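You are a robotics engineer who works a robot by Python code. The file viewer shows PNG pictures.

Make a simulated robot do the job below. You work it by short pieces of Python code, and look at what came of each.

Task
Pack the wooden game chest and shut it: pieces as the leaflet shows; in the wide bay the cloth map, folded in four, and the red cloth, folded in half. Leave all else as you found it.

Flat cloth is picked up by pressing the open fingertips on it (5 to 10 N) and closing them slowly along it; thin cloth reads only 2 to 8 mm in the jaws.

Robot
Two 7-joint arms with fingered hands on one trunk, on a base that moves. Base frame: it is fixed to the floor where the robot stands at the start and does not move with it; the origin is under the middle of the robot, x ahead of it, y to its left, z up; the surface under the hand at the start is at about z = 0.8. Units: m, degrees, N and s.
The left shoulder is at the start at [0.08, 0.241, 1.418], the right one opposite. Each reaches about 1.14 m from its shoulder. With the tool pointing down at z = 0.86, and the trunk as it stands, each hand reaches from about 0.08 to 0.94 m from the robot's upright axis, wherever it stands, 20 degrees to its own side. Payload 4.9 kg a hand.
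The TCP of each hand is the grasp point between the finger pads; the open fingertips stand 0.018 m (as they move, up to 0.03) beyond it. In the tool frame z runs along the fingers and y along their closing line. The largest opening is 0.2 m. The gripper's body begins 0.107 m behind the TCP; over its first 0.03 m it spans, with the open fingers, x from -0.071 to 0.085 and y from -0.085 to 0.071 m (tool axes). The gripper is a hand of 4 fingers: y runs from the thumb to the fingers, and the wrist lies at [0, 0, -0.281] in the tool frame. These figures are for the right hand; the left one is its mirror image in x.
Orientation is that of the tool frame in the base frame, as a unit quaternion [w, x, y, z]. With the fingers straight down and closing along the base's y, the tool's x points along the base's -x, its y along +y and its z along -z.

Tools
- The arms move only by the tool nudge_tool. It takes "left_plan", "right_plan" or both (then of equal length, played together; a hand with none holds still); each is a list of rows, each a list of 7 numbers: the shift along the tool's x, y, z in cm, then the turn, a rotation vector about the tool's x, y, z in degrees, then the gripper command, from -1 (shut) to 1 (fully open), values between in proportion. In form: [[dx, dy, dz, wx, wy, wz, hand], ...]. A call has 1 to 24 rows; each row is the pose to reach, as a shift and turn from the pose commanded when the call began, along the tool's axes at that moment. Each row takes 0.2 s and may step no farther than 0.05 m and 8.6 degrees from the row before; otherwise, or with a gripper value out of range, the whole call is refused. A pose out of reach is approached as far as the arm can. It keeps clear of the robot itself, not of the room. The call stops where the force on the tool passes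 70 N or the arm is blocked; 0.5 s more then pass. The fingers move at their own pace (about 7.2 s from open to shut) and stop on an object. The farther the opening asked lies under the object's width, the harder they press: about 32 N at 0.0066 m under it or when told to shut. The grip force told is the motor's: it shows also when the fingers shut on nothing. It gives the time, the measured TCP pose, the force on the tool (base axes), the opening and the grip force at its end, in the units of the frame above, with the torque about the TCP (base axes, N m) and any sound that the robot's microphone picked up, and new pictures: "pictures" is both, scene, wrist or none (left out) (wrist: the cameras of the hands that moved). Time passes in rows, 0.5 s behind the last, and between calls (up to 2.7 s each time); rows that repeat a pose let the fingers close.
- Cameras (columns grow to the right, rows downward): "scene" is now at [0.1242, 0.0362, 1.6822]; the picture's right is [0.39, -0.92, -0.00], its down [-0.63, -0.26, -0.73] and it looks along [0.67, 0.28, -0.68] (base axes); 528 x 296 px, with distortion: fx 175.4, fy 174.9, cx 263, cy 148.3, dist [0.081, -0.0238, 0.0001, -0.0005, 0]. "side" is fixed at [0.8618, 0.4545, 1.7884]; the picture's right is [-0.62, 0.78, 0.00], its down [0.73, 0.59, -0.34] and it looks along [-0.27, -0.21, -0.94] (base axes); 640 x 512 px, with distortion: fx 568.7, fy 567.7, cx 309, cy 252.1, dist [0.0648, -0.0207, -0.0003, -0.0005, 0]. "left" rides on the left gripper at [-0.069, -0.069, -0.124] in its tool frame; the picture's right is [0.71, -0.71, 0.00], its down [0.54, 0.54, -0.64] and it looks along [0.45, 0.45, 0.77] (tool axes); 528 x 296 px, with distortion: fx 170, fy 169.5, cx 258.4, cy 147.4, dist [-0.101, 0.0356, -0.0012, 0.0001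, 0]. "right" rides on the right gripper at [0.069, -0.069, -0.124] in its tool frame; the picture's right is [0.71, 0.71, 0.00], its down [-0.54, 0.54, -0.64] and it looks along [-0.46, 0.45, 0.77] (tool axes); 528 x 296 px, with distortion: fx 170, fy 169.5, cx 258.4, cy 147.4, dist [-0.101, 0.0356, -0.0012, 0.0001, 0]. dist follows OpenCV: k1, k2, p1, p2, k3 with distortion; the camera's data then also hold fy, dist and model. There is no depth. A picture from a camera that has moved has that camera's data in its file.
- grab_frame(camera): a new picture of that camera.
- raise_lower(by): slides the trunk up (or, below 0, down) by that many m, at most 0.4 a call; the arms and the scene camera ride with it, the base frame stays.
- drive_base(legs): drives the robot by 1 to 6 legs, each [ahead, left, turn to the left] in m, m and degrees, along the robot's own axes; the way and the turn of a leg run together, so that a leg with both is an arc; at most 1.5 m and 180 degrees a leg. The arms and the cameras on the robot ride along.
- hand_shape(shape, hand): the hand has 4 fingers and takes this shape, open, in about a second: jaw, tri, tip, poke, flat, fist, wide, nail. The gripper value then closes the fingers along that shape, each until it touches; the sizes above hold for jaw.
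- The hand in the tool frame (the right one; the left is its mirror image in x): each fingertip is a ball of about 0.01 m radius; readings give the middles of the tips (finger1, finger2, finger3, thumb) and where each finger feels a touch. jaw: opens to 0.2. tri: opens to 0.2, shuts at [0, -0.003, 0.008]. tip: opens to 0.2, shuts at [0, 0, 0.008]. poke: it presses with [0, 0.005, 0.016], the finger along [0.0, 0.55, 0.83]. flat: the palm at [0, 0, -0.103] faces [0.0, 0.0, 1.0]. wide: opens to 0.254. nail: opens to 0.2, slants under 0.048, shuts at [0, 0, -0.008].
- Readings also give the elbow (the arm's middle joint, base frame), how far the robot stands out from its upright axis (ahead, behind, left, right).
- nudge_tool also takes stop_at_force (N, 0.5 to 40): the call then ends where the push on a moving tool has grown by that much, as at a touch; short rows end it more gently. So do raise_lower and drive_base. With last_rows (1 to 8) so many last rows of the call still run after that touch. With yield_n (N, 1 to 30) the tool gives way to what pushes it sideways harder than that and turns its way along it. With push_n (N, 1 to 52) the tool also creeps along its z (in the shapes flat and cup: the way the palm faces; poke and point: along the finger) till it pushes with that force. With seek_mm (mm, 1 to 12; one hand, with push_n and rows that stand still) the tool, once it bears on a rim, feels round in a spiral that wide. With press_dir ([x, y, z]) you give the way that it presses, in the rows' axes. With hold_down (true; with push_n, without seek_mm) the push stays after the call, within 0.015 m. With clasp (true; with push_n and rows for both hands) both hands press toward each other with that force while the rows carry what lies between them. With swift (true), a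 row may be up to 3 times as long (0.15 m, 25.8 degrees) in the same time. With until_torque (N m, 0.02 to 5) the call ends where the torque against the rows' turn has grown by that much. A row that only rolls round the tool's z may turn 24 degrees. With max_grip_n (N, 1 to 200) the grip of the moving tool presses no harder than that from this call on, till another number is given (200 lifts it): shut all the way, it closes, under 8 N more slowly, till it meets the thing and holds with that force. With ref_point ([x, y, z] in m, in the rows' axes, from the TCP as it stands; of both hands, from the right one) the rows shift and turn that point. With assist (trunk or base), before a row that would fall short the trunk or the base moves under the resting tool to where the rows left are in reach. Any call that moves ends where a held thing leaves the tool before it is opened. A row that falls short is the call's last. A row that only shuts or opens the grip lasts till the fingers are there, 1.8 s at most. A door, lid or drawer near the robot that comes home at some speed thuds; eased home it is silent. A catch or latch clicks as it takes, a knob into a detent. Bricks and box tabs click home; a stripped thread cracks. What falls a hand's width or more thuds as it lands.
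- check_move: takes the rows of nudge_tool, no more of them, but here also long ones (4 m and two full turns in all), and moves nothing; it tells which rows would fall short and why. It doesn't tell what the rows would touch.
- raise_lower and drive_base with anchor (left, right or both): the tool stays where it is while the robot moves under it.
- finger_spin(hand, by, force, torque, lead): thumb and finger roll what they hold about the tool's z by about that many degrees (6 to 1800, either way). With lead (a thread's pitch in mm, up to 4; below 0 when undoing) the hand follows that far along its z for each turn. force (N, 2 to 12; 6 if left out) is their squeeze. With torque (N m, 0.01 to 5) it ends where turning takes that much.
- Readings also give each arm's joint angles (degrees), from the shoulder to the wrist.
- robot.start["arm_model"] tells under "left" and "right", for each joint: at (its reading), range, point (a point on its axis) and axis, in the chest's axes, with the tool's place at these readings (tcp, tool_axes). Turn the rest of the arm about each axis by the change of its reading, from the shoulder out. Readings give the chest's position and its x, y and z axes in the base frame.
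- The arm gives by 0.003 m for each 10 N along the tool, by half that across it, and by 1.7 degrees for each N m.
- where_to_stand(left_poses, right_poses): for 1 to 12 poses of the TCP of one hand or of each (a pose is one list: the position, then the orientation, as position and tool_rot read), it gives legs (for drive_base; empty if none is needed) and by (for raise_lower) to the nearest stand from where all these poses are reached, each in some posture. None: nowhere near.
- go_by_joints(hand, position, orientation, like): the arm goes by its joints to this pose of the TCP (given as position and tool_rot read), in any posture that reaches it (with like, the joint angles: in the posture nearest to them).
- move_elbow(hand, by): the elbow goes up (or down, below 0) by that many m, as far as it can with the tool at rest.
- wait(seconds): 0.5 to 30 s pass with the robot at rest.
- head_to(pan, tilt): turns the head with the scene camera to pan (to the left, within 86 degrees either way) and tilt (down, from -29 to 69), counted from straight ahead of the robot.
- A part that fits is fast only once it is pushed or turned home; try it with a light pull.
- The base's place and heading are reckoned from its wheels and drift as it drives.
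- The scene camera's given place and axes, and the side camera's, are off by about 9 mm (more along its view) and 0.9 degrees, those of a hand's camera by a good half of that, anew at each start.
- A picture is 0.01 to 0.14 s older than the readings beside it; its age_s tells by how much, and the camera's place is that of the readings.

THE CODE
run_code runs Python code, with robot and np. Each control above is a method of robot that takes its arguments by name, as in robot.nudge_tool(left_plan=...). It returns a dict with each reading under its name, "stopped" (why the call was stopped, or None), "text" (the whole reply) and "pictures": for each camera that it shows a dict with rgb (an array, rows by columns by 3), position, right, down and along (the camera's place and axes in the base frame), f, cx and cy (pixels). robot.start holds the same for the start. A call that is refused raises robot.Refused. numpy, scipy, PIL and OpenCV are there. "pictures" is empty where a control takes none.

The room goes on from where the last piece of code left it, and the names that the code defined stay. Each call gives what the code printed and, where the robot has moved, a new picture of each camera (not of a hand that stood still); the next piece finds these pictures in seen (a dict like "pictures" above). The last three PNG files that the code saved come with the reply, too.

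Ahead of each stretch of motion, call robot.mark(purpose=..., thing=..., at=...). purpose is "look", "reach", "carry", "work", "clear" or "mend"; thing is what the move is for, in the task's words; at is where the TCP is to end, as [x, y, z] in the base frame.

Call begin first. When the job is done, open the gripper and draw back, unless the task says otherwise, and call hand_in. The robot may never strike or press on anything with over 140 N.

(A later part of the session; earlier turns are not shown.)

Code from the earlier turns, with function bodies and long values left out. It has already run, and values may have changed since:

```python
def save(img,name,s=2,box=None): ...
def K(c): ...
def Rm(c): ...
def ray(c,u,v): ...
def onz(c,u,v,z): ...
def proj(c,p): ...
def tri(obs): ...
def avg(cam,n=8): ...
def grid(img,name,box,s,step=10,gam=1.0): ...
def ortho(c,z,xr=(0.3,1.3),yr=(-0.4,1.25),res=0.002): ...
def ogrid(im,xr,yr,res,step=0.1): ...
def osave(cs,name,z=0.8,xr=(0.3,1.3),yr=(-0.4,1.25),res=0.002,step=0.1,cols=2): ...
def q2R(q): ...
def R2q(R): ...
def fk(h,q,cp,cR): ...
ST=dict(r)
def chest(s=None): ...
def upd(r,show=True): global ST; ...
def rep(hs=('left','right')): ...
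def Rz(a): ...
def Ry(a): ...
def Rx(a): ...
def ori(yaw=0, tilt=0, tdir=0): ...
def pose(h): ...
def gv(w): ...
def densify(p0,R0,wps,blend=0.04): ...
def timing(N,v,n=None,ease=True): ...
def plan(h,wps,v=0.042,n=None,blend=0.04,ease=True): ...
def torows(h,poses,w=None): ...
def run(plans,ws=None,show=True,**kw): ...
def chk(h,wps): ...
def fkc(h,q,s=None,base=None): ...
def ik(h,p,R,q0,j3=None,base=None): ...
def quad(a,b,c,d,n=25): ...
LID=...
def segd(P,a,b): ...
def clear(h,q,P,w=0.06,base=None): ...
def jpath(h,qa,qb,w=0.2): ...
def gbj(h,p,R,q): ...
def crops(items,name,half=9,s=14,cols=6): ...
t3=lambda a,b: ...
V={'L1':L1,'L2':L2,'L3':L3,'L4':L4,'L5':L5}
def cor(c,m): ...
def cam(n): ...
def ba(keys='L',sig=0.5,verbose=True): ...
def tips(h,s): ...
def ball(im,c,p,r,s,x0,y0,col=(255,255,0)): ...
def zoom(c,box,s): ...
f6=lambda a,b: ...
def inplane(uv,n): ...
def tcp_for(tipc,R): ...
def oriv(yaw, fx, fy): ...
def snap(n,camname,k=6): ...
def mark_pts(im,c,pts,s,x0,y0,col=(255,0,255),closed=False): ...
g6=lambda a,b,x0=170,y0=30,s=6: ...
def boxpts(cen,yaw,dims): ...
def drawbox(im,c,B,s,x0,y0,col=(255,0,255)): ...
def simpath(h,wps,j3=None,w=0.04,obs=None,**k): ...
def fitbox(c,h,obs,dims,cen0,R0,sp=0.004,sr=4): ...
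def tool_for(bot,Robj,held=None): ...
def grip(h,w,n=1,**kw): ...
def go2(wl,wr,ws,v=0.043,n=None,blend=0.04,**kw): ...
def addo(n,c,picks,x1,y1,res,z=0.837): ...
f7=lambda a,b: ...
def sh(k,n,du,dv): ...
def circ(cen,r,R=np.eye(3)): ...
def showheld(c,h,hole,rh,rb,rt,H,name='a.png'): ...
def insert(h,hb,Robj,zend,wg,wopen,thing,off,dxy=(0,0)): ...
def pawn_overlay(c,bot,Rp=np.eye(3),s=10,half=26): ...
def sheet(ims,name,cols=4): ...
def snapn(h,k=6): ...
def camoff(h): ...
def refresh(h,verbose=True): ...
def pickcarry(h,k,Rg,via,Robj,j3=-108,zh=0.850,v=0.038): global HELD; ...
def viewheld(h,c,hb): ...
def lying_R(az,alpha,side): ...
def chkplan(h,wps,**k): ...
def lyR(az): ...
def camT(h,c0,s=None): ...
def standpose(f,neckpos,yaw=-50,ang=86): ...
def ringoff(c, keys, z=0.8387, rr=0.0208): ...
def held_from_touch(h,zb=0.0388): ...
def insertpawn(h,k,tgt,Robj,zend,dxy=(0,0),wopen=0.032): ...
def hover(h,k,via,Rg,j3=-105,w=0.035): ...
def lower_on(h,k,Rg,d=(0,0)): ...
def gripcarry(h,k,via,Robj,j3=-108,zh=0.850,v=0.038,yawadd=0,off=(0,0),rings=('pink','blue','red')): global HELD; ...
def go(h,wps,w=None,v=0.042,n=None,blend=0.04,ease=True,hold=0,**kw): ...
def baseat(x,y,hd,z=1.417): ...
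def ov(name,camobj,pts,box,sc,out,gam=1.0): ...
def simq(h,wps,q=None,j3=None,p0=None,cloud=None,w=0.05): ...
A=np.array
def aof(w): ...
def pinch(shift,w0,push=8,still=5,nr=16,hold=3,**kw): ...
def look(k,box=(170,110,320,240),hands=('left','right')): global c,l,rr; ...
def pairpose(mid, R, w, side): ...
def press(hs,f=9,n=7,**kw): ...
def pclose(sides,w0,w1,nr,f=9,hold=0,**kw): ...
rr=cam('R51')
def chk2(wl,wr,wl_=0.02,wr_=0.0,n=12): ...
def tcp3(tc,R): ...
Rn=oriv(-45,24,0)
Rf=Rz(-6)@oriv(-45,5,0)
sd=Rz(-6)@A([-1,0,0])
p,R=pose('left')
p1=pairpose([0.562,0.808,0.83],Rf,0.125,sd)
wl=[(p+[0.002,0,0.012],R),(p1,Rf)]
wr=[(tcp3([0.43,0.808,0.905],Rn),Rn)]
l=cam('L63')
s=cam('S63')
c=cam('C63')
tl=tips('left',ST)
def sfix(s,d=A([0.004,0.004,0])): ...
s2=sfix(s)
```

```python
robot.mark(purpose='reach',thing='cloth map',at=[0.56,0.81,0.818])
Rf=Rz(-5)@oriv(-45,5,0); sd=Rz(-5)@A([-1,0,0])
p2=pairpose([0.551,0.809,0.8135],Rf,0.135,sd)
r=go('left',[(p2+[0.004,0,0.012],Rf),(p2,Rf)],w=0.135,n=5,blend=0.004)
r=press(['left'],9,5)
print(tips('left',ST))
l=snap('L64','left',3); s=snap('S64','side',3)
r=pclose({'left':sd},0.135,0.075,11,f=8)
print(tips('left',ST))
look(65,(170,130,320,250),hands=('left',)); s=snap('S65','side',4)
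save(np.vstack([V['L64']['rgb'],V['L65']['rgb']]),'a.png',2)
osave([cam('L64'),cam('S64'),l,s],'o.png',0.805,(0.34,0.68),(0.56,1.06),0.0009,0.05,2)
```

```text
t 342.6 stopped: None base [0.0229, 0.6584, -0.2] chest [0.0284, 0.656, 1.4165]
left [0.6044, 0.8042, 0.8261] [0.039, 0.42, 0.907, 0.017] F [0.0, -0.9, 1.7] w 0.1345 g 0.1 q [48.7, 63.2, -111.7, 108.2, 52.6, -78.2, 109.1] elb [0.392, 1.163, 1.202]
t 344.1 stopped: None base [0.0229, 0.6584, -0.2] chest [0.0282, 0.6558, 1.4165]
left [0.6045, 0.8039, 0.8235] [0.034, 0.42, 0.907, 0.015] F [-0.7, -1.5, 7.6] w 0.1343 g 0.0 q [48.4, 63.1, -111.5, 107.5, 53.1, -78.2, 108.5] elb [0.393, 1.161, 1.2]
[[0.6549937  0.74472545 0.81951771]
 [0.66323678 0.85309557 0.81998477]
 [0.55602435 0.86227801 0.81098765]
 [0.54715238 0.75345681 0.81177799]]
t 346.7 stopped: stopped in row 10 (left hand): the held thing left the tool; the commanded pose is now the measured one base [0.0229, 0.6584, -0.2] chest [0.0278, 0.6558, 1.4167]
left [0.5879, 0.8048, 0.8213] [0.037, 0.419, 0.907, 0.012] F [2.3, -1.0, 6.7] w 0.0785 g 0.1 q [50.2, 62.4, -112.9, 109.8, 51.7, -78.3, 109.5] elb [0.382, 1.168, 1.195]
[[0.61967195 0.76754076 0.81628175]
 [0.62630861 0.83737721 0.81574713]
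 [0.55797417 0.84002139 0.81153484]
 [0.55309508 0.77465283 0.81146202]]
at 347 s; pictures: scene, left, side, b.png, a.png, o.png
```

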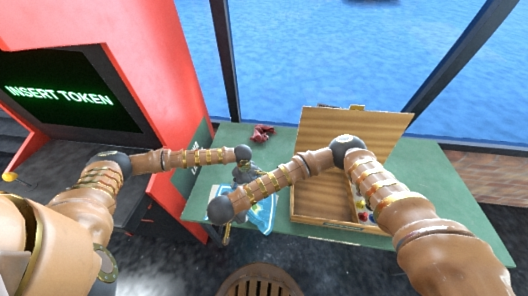

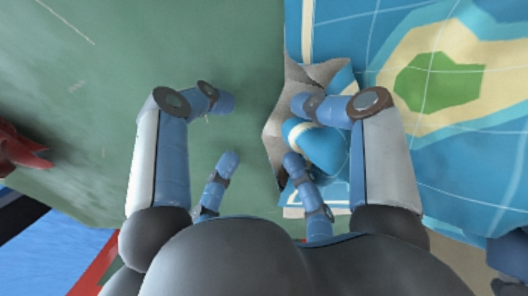

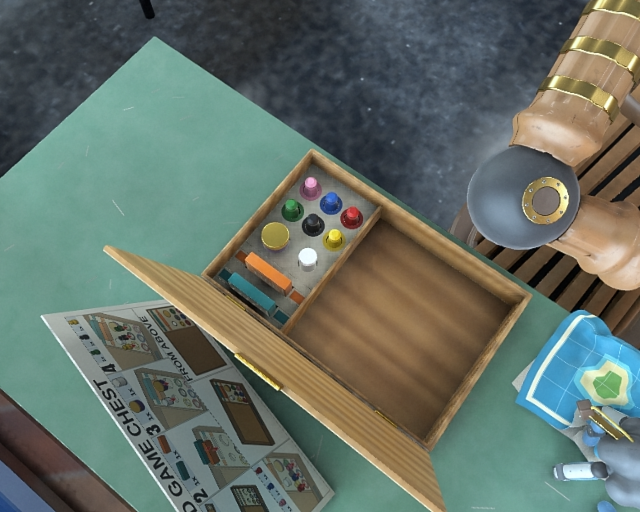

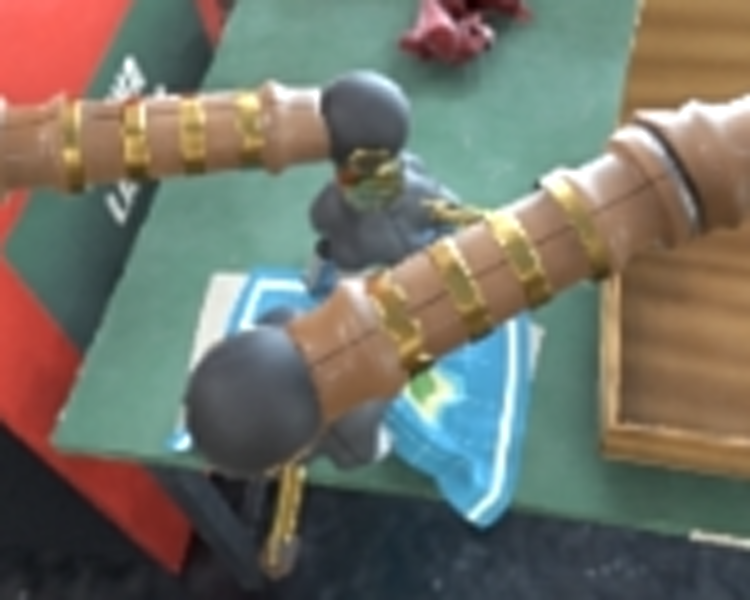

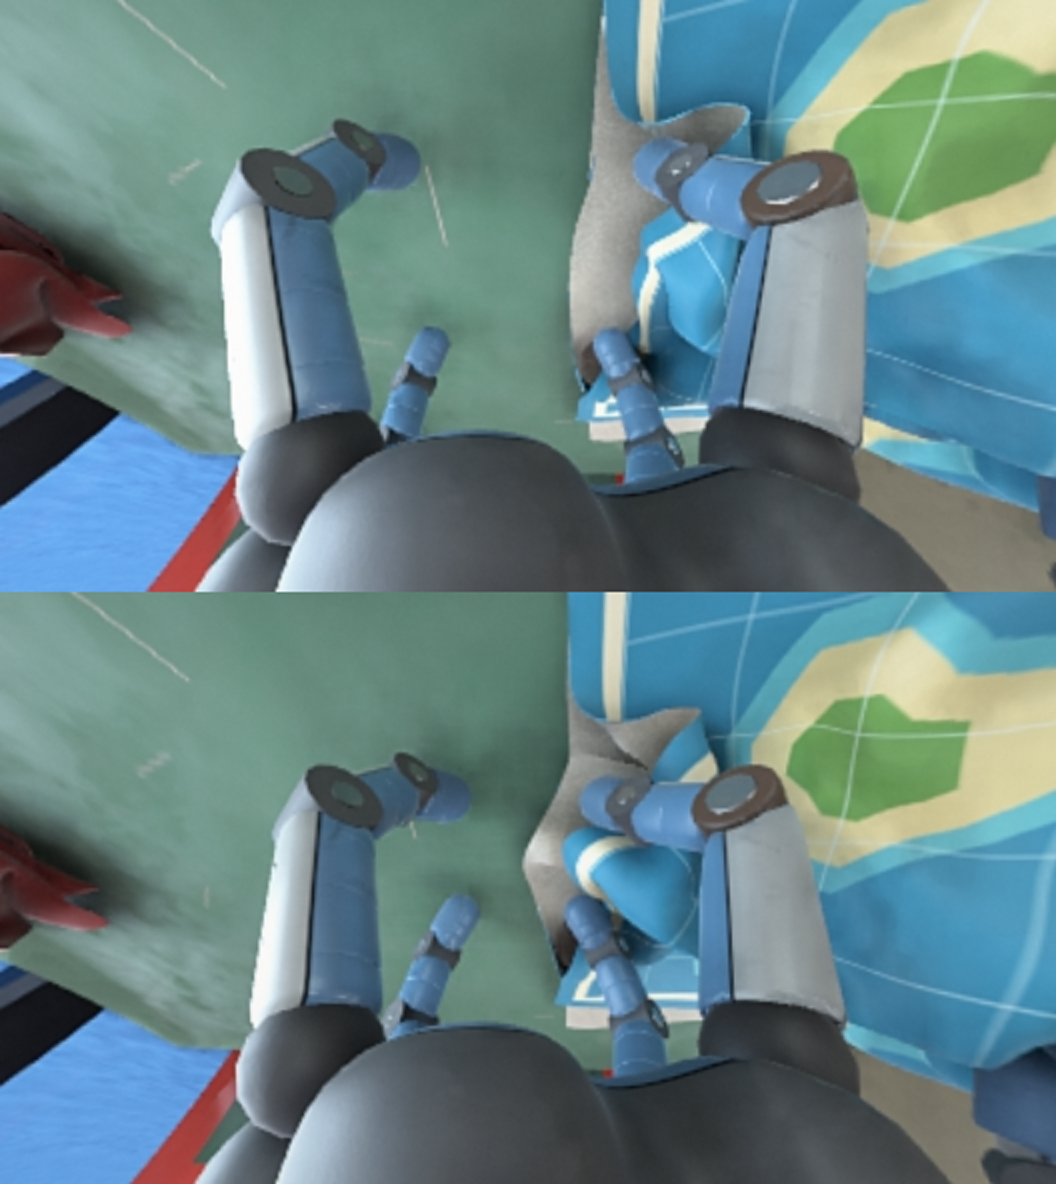

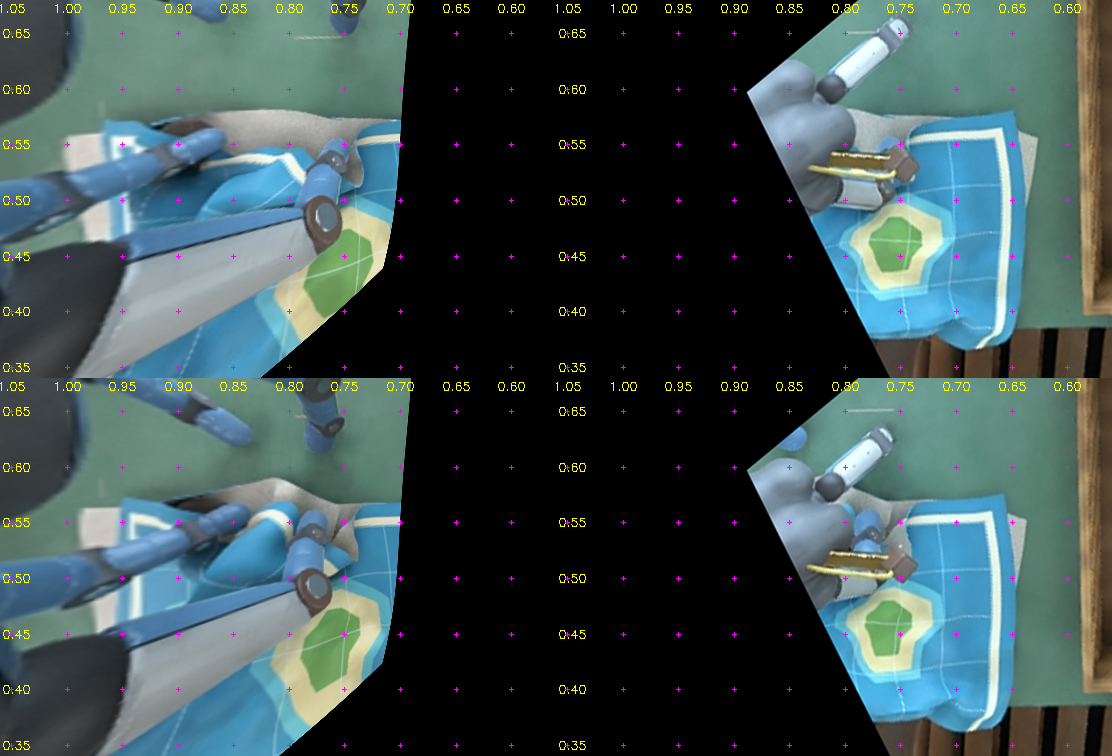

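```python
def pfinish(h,sd,f=8):
    for _ in range(4):
        w0=ST[h+'_width']; nr=max(3,int(w0/0.006))
        r=pclose({h:sd},w0,0.0,nr,f=f,hold=2)
        if not r['stopped']: break
    return r
r=pfinish('left',sd)
print(tips('left',ST))
robot.mark(purpose='work',thing='cloth map',at=[0.58,0.81,0.9])
Rf2=oriv(-45,-2,0); Rn2=oriv(-45,14,0)
r=go2([(tcp3([0.575,0.808,0.895],Rf2),Rf2)],[(tcp3([0.435,0.808,0.905],Rn2),Rn2)],{'left':0,'right':0},n=9)
look(66,(170,130,320,250)); s=snap('S66','side',4); save(V['S66']['rgb'],'c.png',4,(440,280,640,512))
```

```text
t 350.3 stopped: None base [0.0229, 0.6584, -0.2] chest [0.0276, 0.6559, 1.4165]
left [0.5651, 0.8072, 0.816] [0.038, 0.42, 0.907, 0.013] F [0.3, -0.4, 8.9] w 0.0268 g 25.3 q [52.3, 61.6, -115.0, 112.6, 49.4, -78.9, 111.1] elb [0.369, 1.175, 1.188]
[[0.56696396 0.80066495 0.81800967]
 [0.57431109 0.81282693 0.81518553]
 [0.56098635 0.816052   0.81599797]
 [0.55528785 0.79806622 0.81187982]]
t 352.5 stopped: None base [0.0229, 0.6584, -0.2] chest [0.0285, 0.6559, 1.4155]
left [0.5746, 0.8078, 0.8954] [-0.016, 0.382, 0.924, -0.006] F [0.5, -2.1, -0.7] w 0.0232 g 25.2 q [49.8, 65.0, -105.0, 113.9, 62.7, -88.3, 113.3] elb [0.393, 1.174, 1.217]
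right [0.4345, 0.8082, 0.908] [0.115, 0.381, 0.916, 0.046] F [-1.0, 0.9, 0.6] w 0.0256 g 25.2 q [3.3, 68.9, -108.0, 116.0, 50.2, -91.0, 73.1] elb [0.516, 0.427, 1.242]
at 353 s; pictures: scene, right, left, side, a.png, b.png, c.png
```

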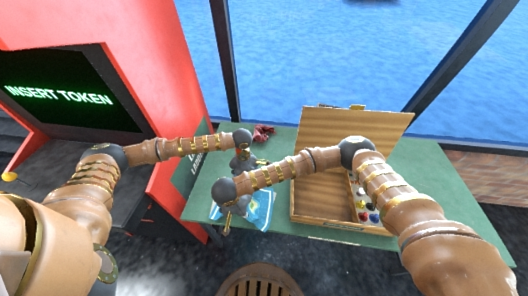

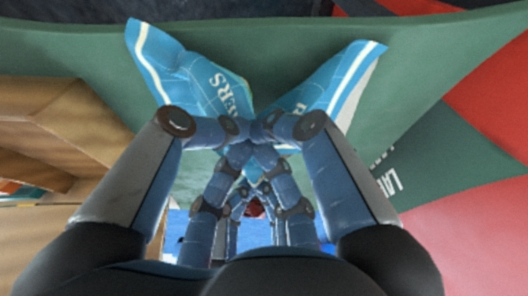

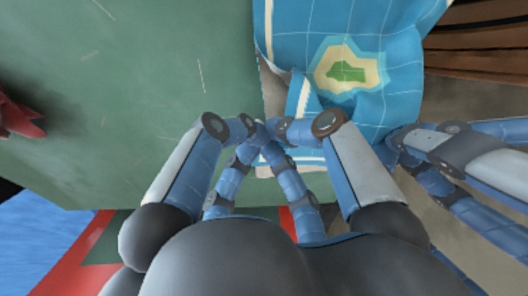

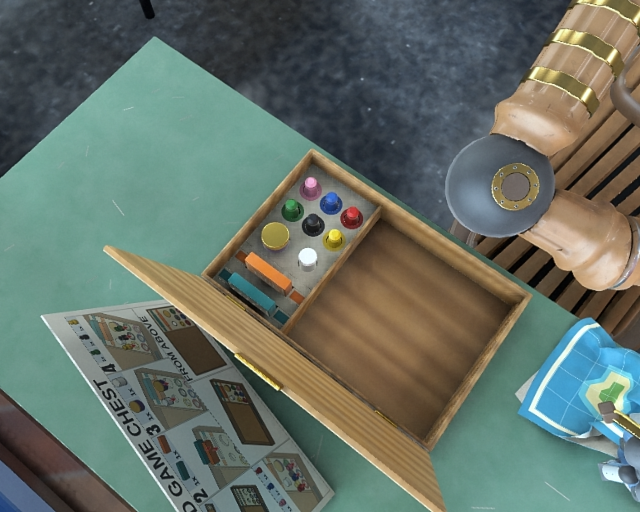

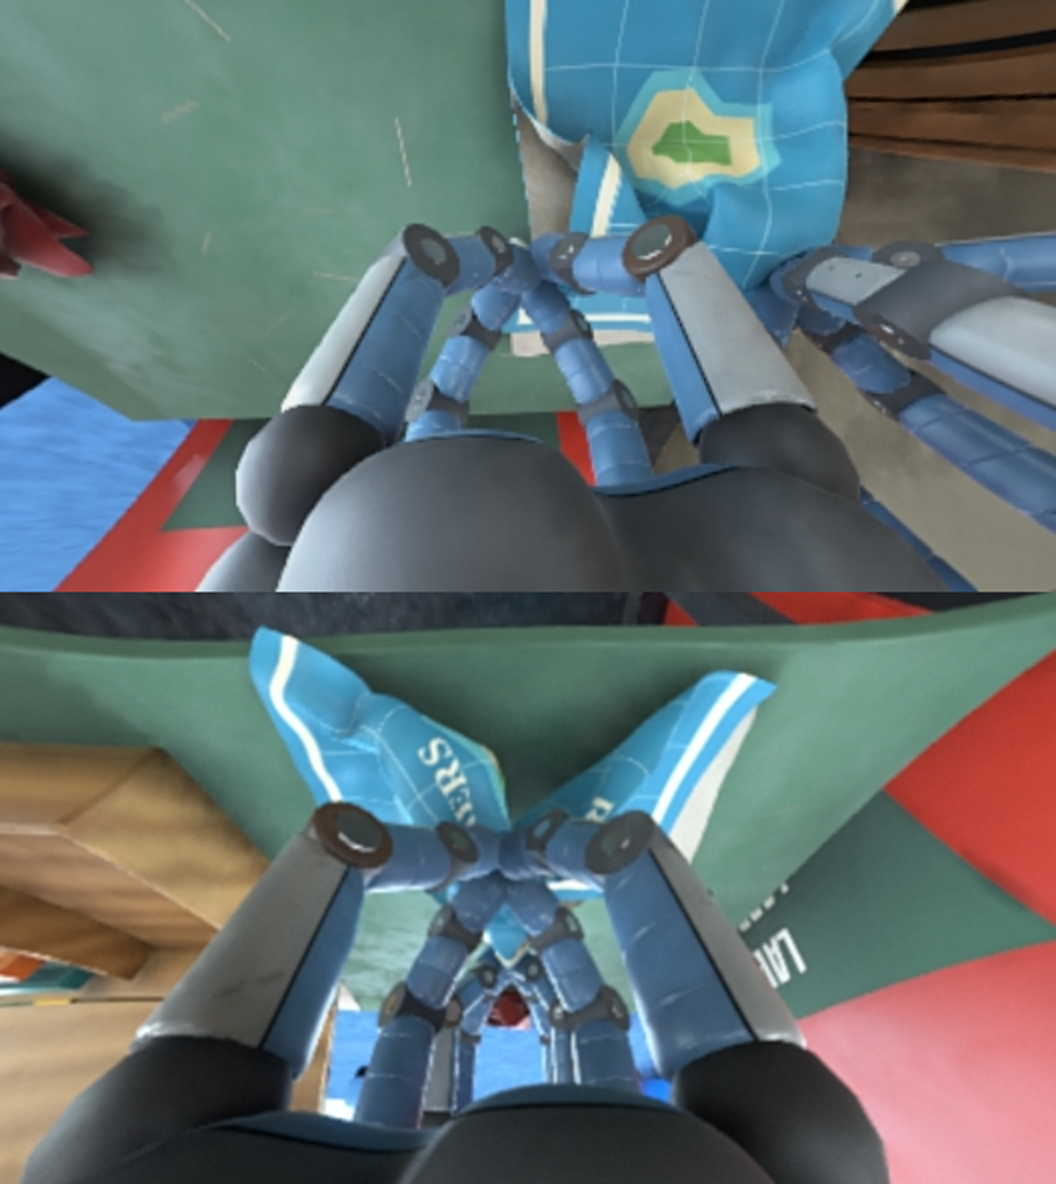

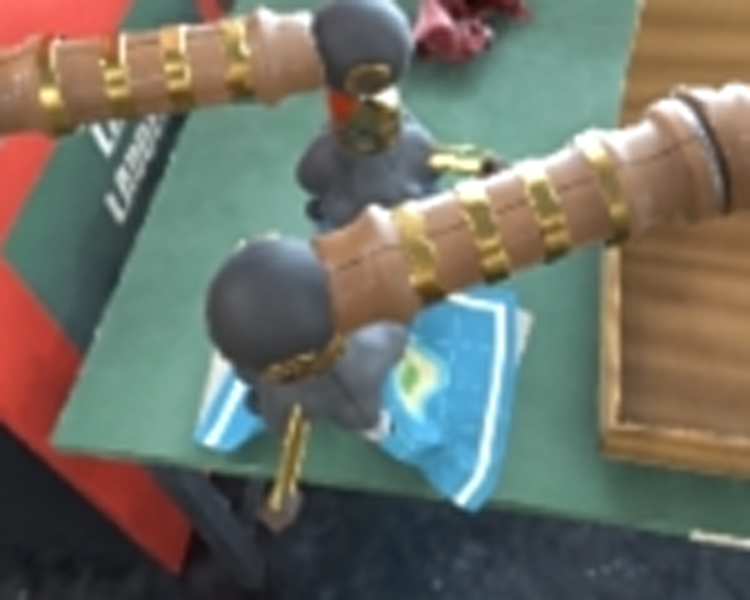

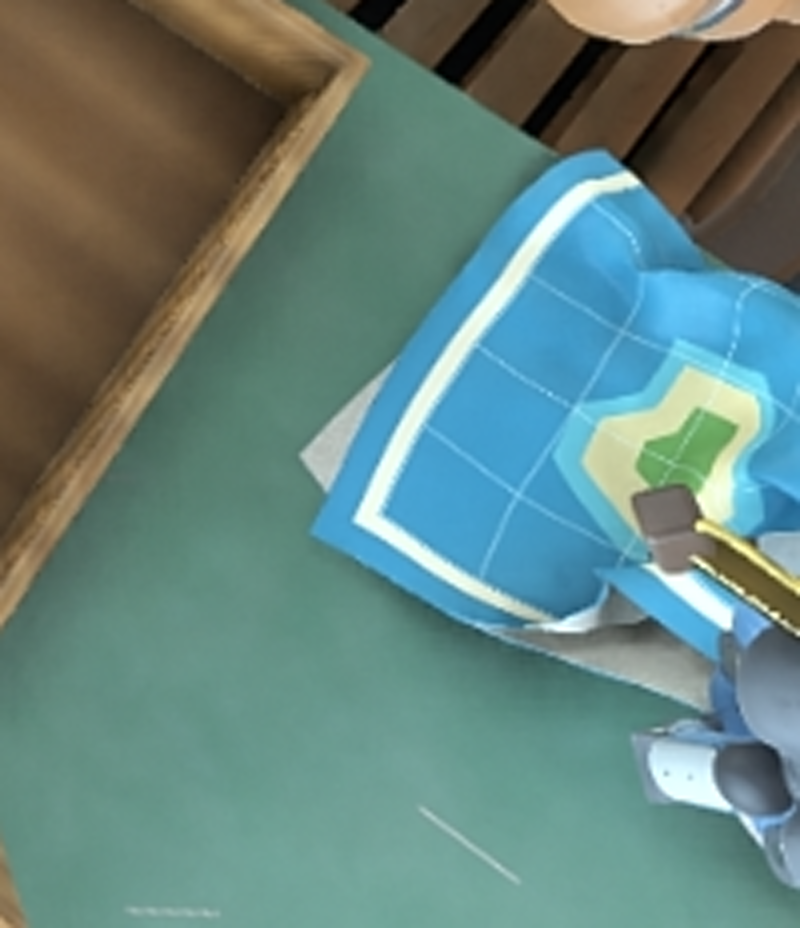

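```python
def RR(fx,fy): return oriv(-45,fx,fy)
def two(y,z,fy,xf=0.66,dx=0.14,tf=-1,tn=11,dz=0.0):
    return (tcp3([xf,y,z],RR(tf,fy)),RR(tf,fy)),(tcp3([xf-dx,y,z+dz],RR(tn,fy)),RR(tn,fy))
seq=[two(0.80,1.02,0,0.60,dz=0.008),two(0.72,1.10,0,0.645,dz=0.008),two(0.535,1.10,-3,dz=0.008),two(0.535,1.0,-4,dz=0.008),two(0.47,0.985,-7),two(0.40,0.925,-11),two(0.34,0.835,-15)]
wl=[a for a,b in seq]; wr=[b for a,b in seq]
simq('left',wl,cloud=LID,w=0.02); simq('right',wr,cloud=LID,w=0.02)
chk2(wl,wr,0,0,24)
```

```text
[0.6   0.8   1.023] q [ 47.  73. -93. 118.  74. -96. 115.] elb [0.42 1.18 1.28] wr [0.6  0.81 1.31] e 0.0 {}
[0.645 0.72  1.103] q [ 34.  78. -84. 109.  81. -99. 119.] elb [0.49 1.11 1.33] wr [0.64 0.73 1.39] e 0.0 {}
[0.66  0.535 1.103] q [ 12.  79. -82.  93.  80. -96. 124.] elb [0.54 0.95 1.33] wr [0.66 0.56 1.39] e 0.0 {}
[0.66  0.535 1.003] q [ 13.  72. -88.  91.  74. -89. 122.] elb [0.53 0.95 1.28] wr [0.66 0.56 1.29] e 0.0 {'body': 0.067, 'fing': 0.074}
[0.66  0.47  0.988] q [  7.  71. -86.  84.  73. -85. 122.] elb [0.53 0.9  1.27] wr [0.66 0.51 1.27] e 0.0 {'body': 0.064, 'fing': 0.072}
[0.66  0.401 0.928] q [ -1.  67. -86.  74.  71. -77. 119.] elb [0.51 0.85 1.24] wr [0.66 0.46 1.21] e 0.0 {'wr': 0.071, 'body': 0.051, 'fing': 0.059}
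[0.66  0.341 0.838] q [-10.  62. -85.  57.  70. -65. 113.] elb [0.48 0.78 1.21] wr [0.66 0.42 1.11] e 0.0 {'fore': 0.079, 'wr': 0.051, 'body': 0.031, 'fing': 0.039}
[0.459 0.8   1.031] q [  5.  76. -96. 120.  65. -97.  69.] elb [0.54 0.41 1.3 ] wr [0.4  0.81 1.31] e 0.0 {}
[0.504 0.72  1.111] q [  17.   81.  -89.  126.   73. -100.   62.] elb [0.53 0.32 1.35] wr [0.44 0.73 1.39] e 0.0 {}
[0.519 0.535 1.111] q [ 43.  83. -91. 138.  73. -99.  49.] elb [0.45 0.14 1.36] wr [0.46 0.56 1.39] e 0.0 {}
[0.519 0.535 1.011] q [  43.   77. -104.  135.   60.  -94.   49.] elb [0.44 0.15 1.31] wr [0.46 0.56 1.29] e 0.0 {}
[0.519 0.47  0.988] q [  50.   79. -110.  136.   57.  -92.   44.] elb [0.41 0.1  1.32] wr [0.46 0.51 1.26] e 0.0 {}
[0.519 0.401 0.928] q [  56.   79. -119.  133.   49.  -87.   40.] elb [0.37 0.07 1.31] wr [0.46 0.46 1.2 ] e 0.0 {}
[0.519 0.341 0.838] q [  59.   76. -130.  124.   40.  -81.   38.] elb [0.35 0.06 1.28] wr [0.46 0.42 1.11] e 0.0 {}
every row is in reach
at 353 s; pictures: scene, side
```

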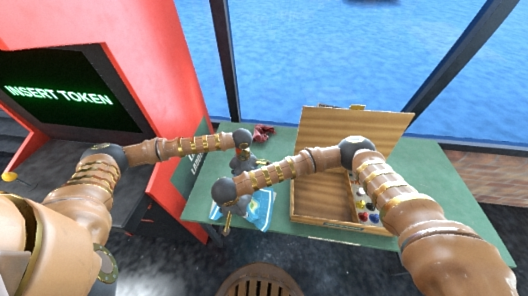

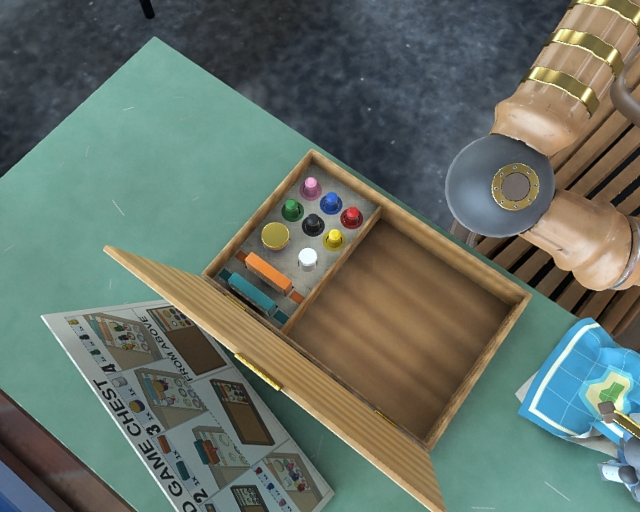

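```python
robot.mark(purpose='carry',thing='cloth map',at=[0.66,0.34,0.84])
seq=[two(0.80,1.02,0,0.60,dz=0.008),two(0.74,1.115,0,0.645,dz=0.008),two(0.52,1.115,-3,dz=0.008)]
r=go2([a for a,b in seq],[b for a,b in seq],{'left':0,'right':0},n=22,blend=0.05)
look(67,(220,110,380,240)); s=snap('S67','side',4); save(V['S67']['rgb'],'c.png',3,(260,180,640,512))
```

```text
t 358.3 stopped: None base [0.0229, 0.6584, -0.2] chest [0.0295, 0.6522, 1.4156]
left [0.6602, 0.5191, 1.1168] [0.003, 0.382, 0.924, -0.026] F [0.1, -2.2, 0.1] w 0.0227 g 25.0 q [10.0, 79.8, -81.0, 91.3, 80.9, -96.3, 125.1] elb [0.545, 0.93, 1.343]
right [0.5207, 0.5191, 1.1247] [0.096, 0.383, 0.919, 0.012] F [-1.4, -0.1, 1.5] w 0.0251 g 25.5 q [45.7, 88.0, -91.2, 138.9, 77.0, -94.3, 47.8] elb [0.443, 0.121, 1.399]
at 360 s; pictures: scene, right, left, side, a.png, b.png, c.png
```

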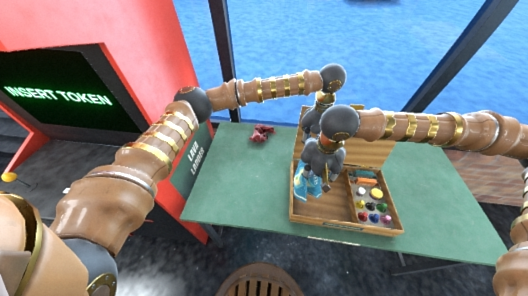

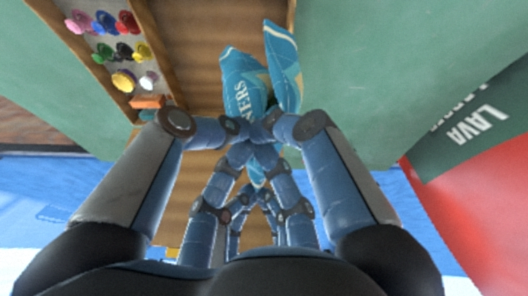

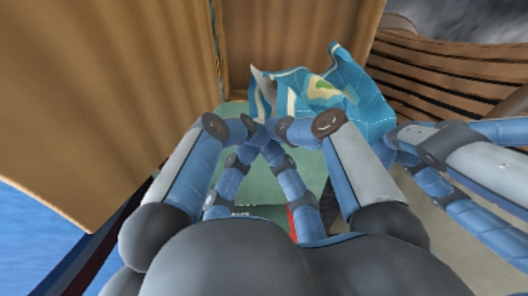

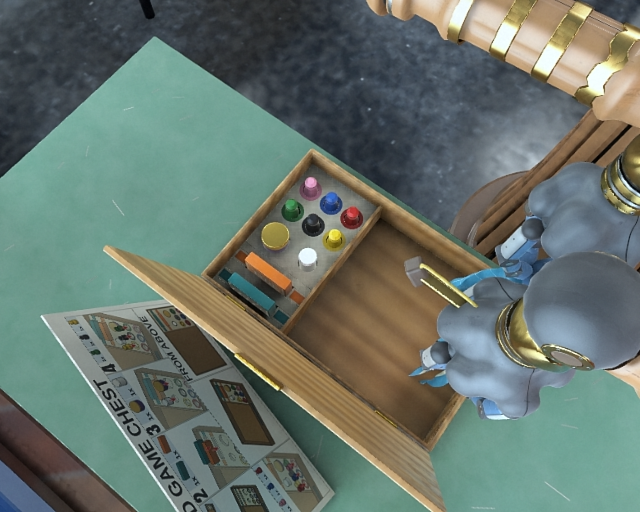

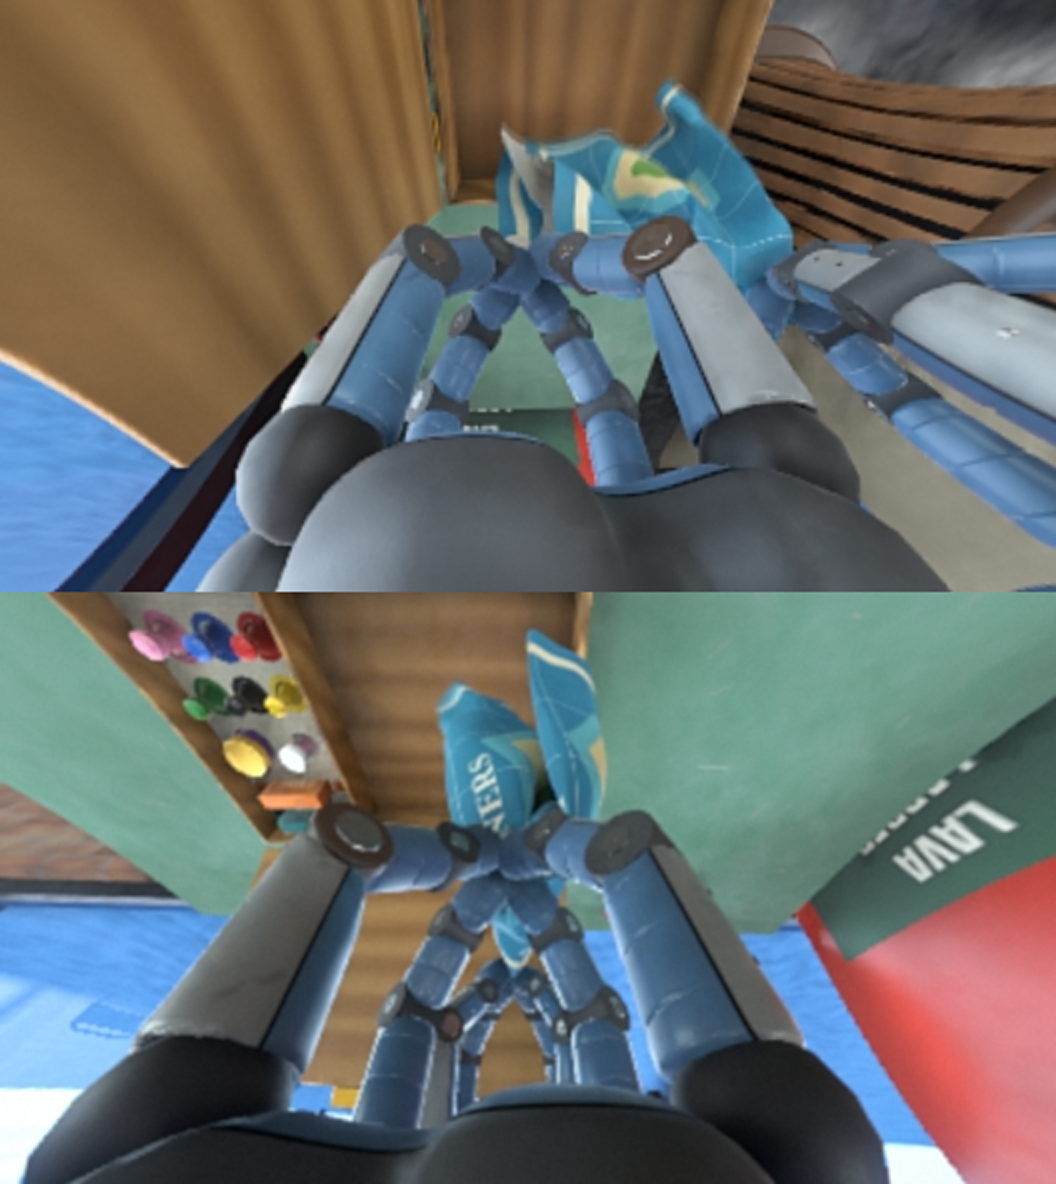

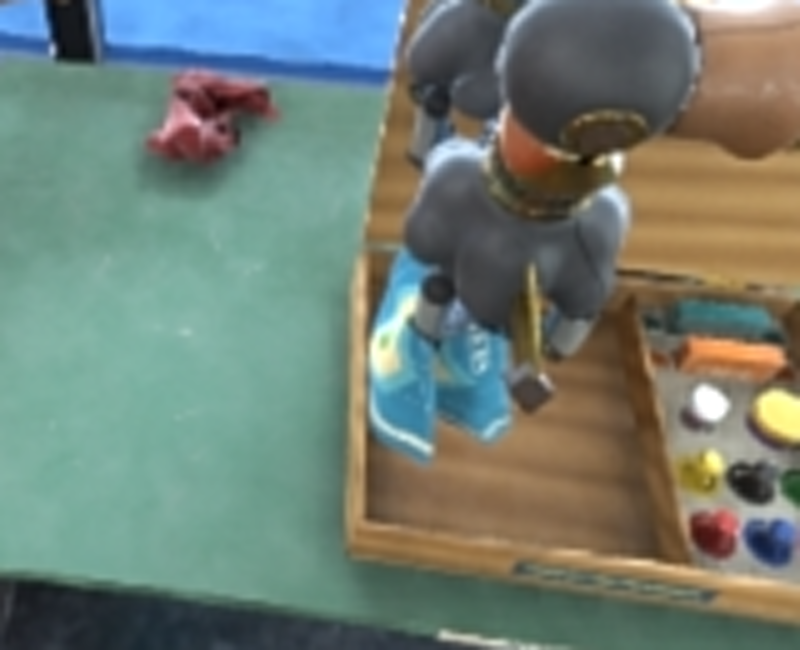

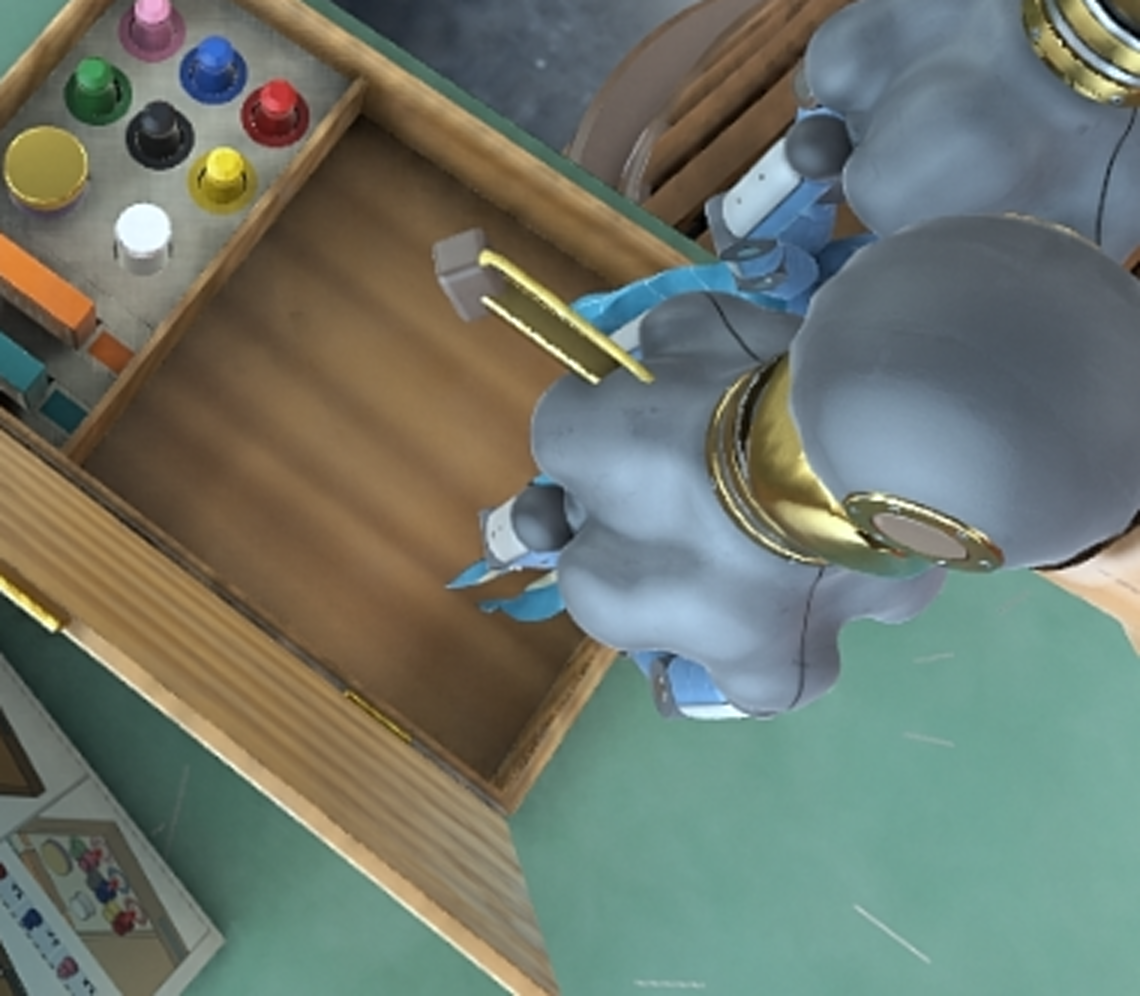

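```python
s2=sfix(s)
for nm,ob in [('Rspine',[(rr,228,46),(c,318.4,197.6),(l,335,42)]),('Lspine',[(rr,266,19),(c,305.6,202.4)]),('open1',[(s2,408.5,376),(l,251,62)]),('open2',[(s2,420,382.5),(l,250,80)]),('Lbulge',[(rr,303,85),(c,294.5,180)])]:
    print(nm,tri(ob))
osave([s2,rr,l,c],'o.png',0.879,(0.40,0.78),(0.22,0.64),0.001,0.05,2)
```

```text
Rspine (array([0.51948717, 0.45298164, 0.89867158]), [array([-3.2, -0.7]), array([-0.3,  0. ]), array([-1.5,  2.6])])
Lspine (array([0.4643364 , 0.52427511, 0.95669928]), [array([-2.1, -2. ]), array([-0.7, -0.6])])
open1 (array([0.67237069, 0.4863029 , 0.9142943 ]), [array([-1.3, -0.2]), array([0.5, 1. ])])
open2 (array([0.67574894, 0.50569936, 0.95259028]), [array([ 1.2, -0.1]), array([-0.7, -0.9])])
Lbulge (array([0.52403554, 0.57760821, 1.02263497]), [array([ 0. , -0.8]), array([-0. , -0.2])])
at 360 s; pictures: o.png
```

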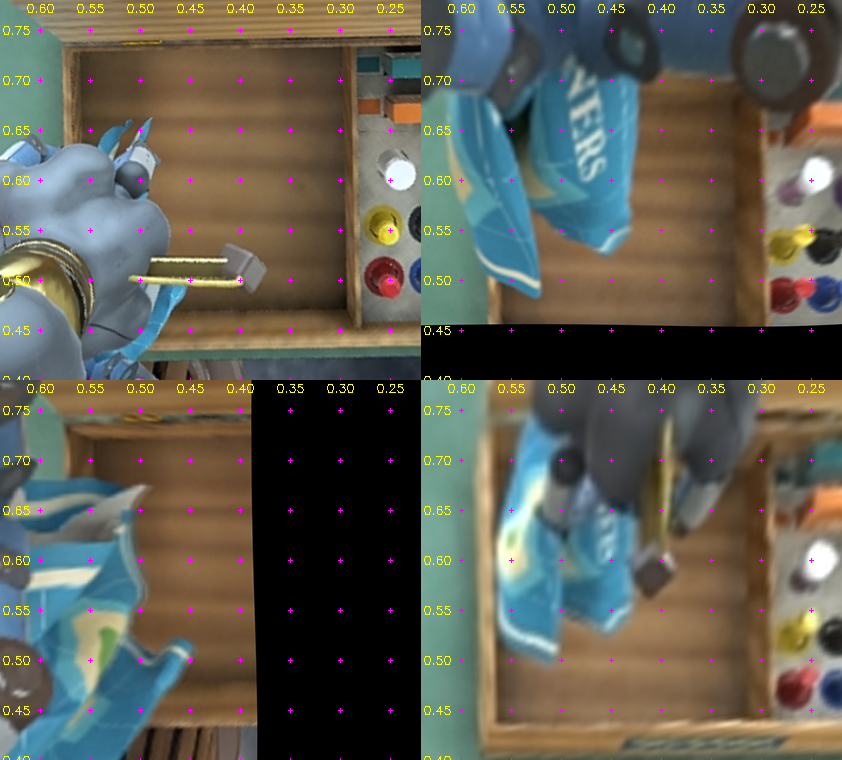

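```python
robot.mark(purpose='carry',thing='cloth map',at=[0.672,0.508,0.843])
X=0.672
seq=[two(0.40,1.105,-6,X,dz=0.004),two(0.375,1.04,-8,X,dz=0.004),two(0.335,1.01,-9,X),two(0.335,0.985,-8,X),two(0.39,0.972,-2,X),two(0.455,0.92,5,X),two(0.508,0.84,12,X)]
wl=[a for a,b in seq]; wr=[b for a,b in seq]
simq('left',wl,cloud=LID,w=0.02); simq('right',wr,cloud=LID,w=0.02)
chk2(wl,wr,0,0,24)
```

```text
[0.672 0.4   1.108] q [ -3.  80. -80.  76.  80. -91. 123.] elb [0.54 0.83 1.35] wr [0.67 0.44 1.39] e 0.0 {}
[0.672 0.375 1.043] q [ -5.  76. -82.  72.  77. -85. 121.] elb [0.53 0.81 1.31] wr [0.67 0.42 1.32] e 0.0 {'body': 0.067, 'fing': 0.074}
[0.672 0.335 1.013] q [-11.  75. -82.  64.  76. -82. 119.] elb [0.52 0.77 1.3 ] wr [0.67 0.39 1.29] e 0.0 {'body': 0.06, 'fing': 0.068}
[0.672 0.335 0.988] q [-12.  73. -83.  62.  75. -81. 118.] elb [0.51 0.76 1.29] wr [0.67 0.38 1.27] e 0.0 {'wr': 0.075, 'body': 0.055, 'fing': 0.062}
[0.672 0.39  0.975] q [ -8.  73. -86.  66.  74. -85. 119.] elb [0.52 0.79 1.29] wr [0.67 0.41 1.26] e 0.0 {'wr': 0.072, 'body': 0.051, 'fing': 0.058}
[0.672 0.455 0.923] q [ -5.  71. -91.  68.  72. -87. 119.] elb [0.52 0.82 1.27] wr [0.67 0.44 1.21] e 0.0 {'wr': 0.059, 'body': 0.038, 'fing': 0.046}
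[0.672 0.507 0.843] q [ -5.  68. -96.  63.  69. -87. 117.] elb [0.51 0.82 1.24] wr [0.67 0.45 1.12] e 0.0 {'fore': 0.07, 'wr': 0.039, 'body': 0.019, 'cam': 0.06, 'fing': 0.028}
[0.531 0.4   1.112] q [ 61.  89. -94. 140.  74. -92.  35.] elb [0.35 0.04 1.41] wr [0.47 0.44 1.39] e 0.0 {}
[0.531 0.375 1.047] q [  63.   86. -104.  139.   64.  -89.   33.] elb [0.34 0.03 1.38] wr [0.47 0.42 1.32] e 0.0 {}
[0.531 0.335 1.013] q [  68.   86. -109.  137.   59.  -86.   29.] elb [0.31 0.01 1.37] wr [0.47 0.38 1.29] e 0.0 {}
[0.531 0.335 0.988] q [  68.   84. -112.  136.   56.  -84.   28.] elb [0.3  0.01 1.35] wr [0.47 0.38 1.26] e 0.0 {}
[0.531 0.39  0.975] q [  66.   80. -112.  135.   56.  -82.   30.] elb [0.32 0.03 1.32] wr [0.47 0.41 1.25] e 0.0 {}
[0.531 0.455 0.923] q [  63.   73. -115.  132.   50.  -76.   31.] elb [0.33 0.05 1.27] wr [0.47 0.43 1.2 ] e 0.0 {}
[0.531 0.507 0.843] q [  62.   65. -121.  124.   44.  -67.   28.] elb [0.32 0.08 1.2 ] wr [0.47 0.45 1.12] e 0.0 {}
every row is in reach
at 360 s; pictures: scene, side
```

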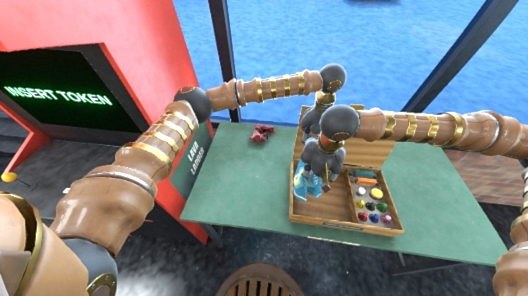

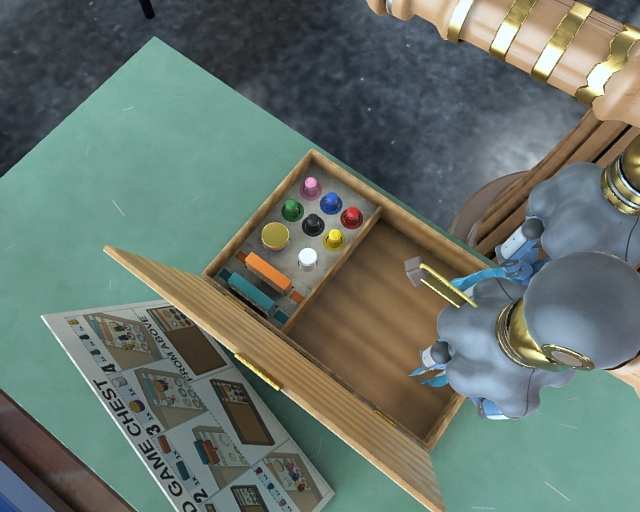

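```python
X=0.667
seq=[two(0.41,1.108,-6,X,dz=0.004),two(0.38,1.045,-8,X,dz=0.004),two(0.338,1.015,-9,X),two(0.336,0.987,-8,X)]
r=go2([a for a,b in seq],[b for a,b in seq],{'left':0,'right':0},n=16,blend=0.025)
look(68,(260,130,420,250)); s=snap('S68','side',4); save(V['S68']['rgb'],'c.png',3,(220,150,600,480))
```

```text
t 363.5 stopped: None base [0.0229, 0.6584, -0.2] chest [0.0286, 0.6498, 1.416]
left [0.6657, 0.337, 0.9901] [0.016, 0.382, 0.921, -0.07] F [1.3, -2.7, 0.8] w 0.0226 g 25.0 q [-11.7, 73.5, -82.9, 63.1, 75.4, -81.0, 118.7] elb [0.516, 0.766, 1.294]
right [0.5268, 0.3364, 0.9895] [0.117, 0.385, 0.915, -0.026] F [-0.8, 0.0, 2.5] w 0.025 g 25.4 q [69.3, 83.6, -111.8, 136.5, 55.9, -83.9, 27.6] elb [0.293, 0.011, 1.351]
at 364 s; pictures: scene, right, left, side, a.png, b.png, c.png
```

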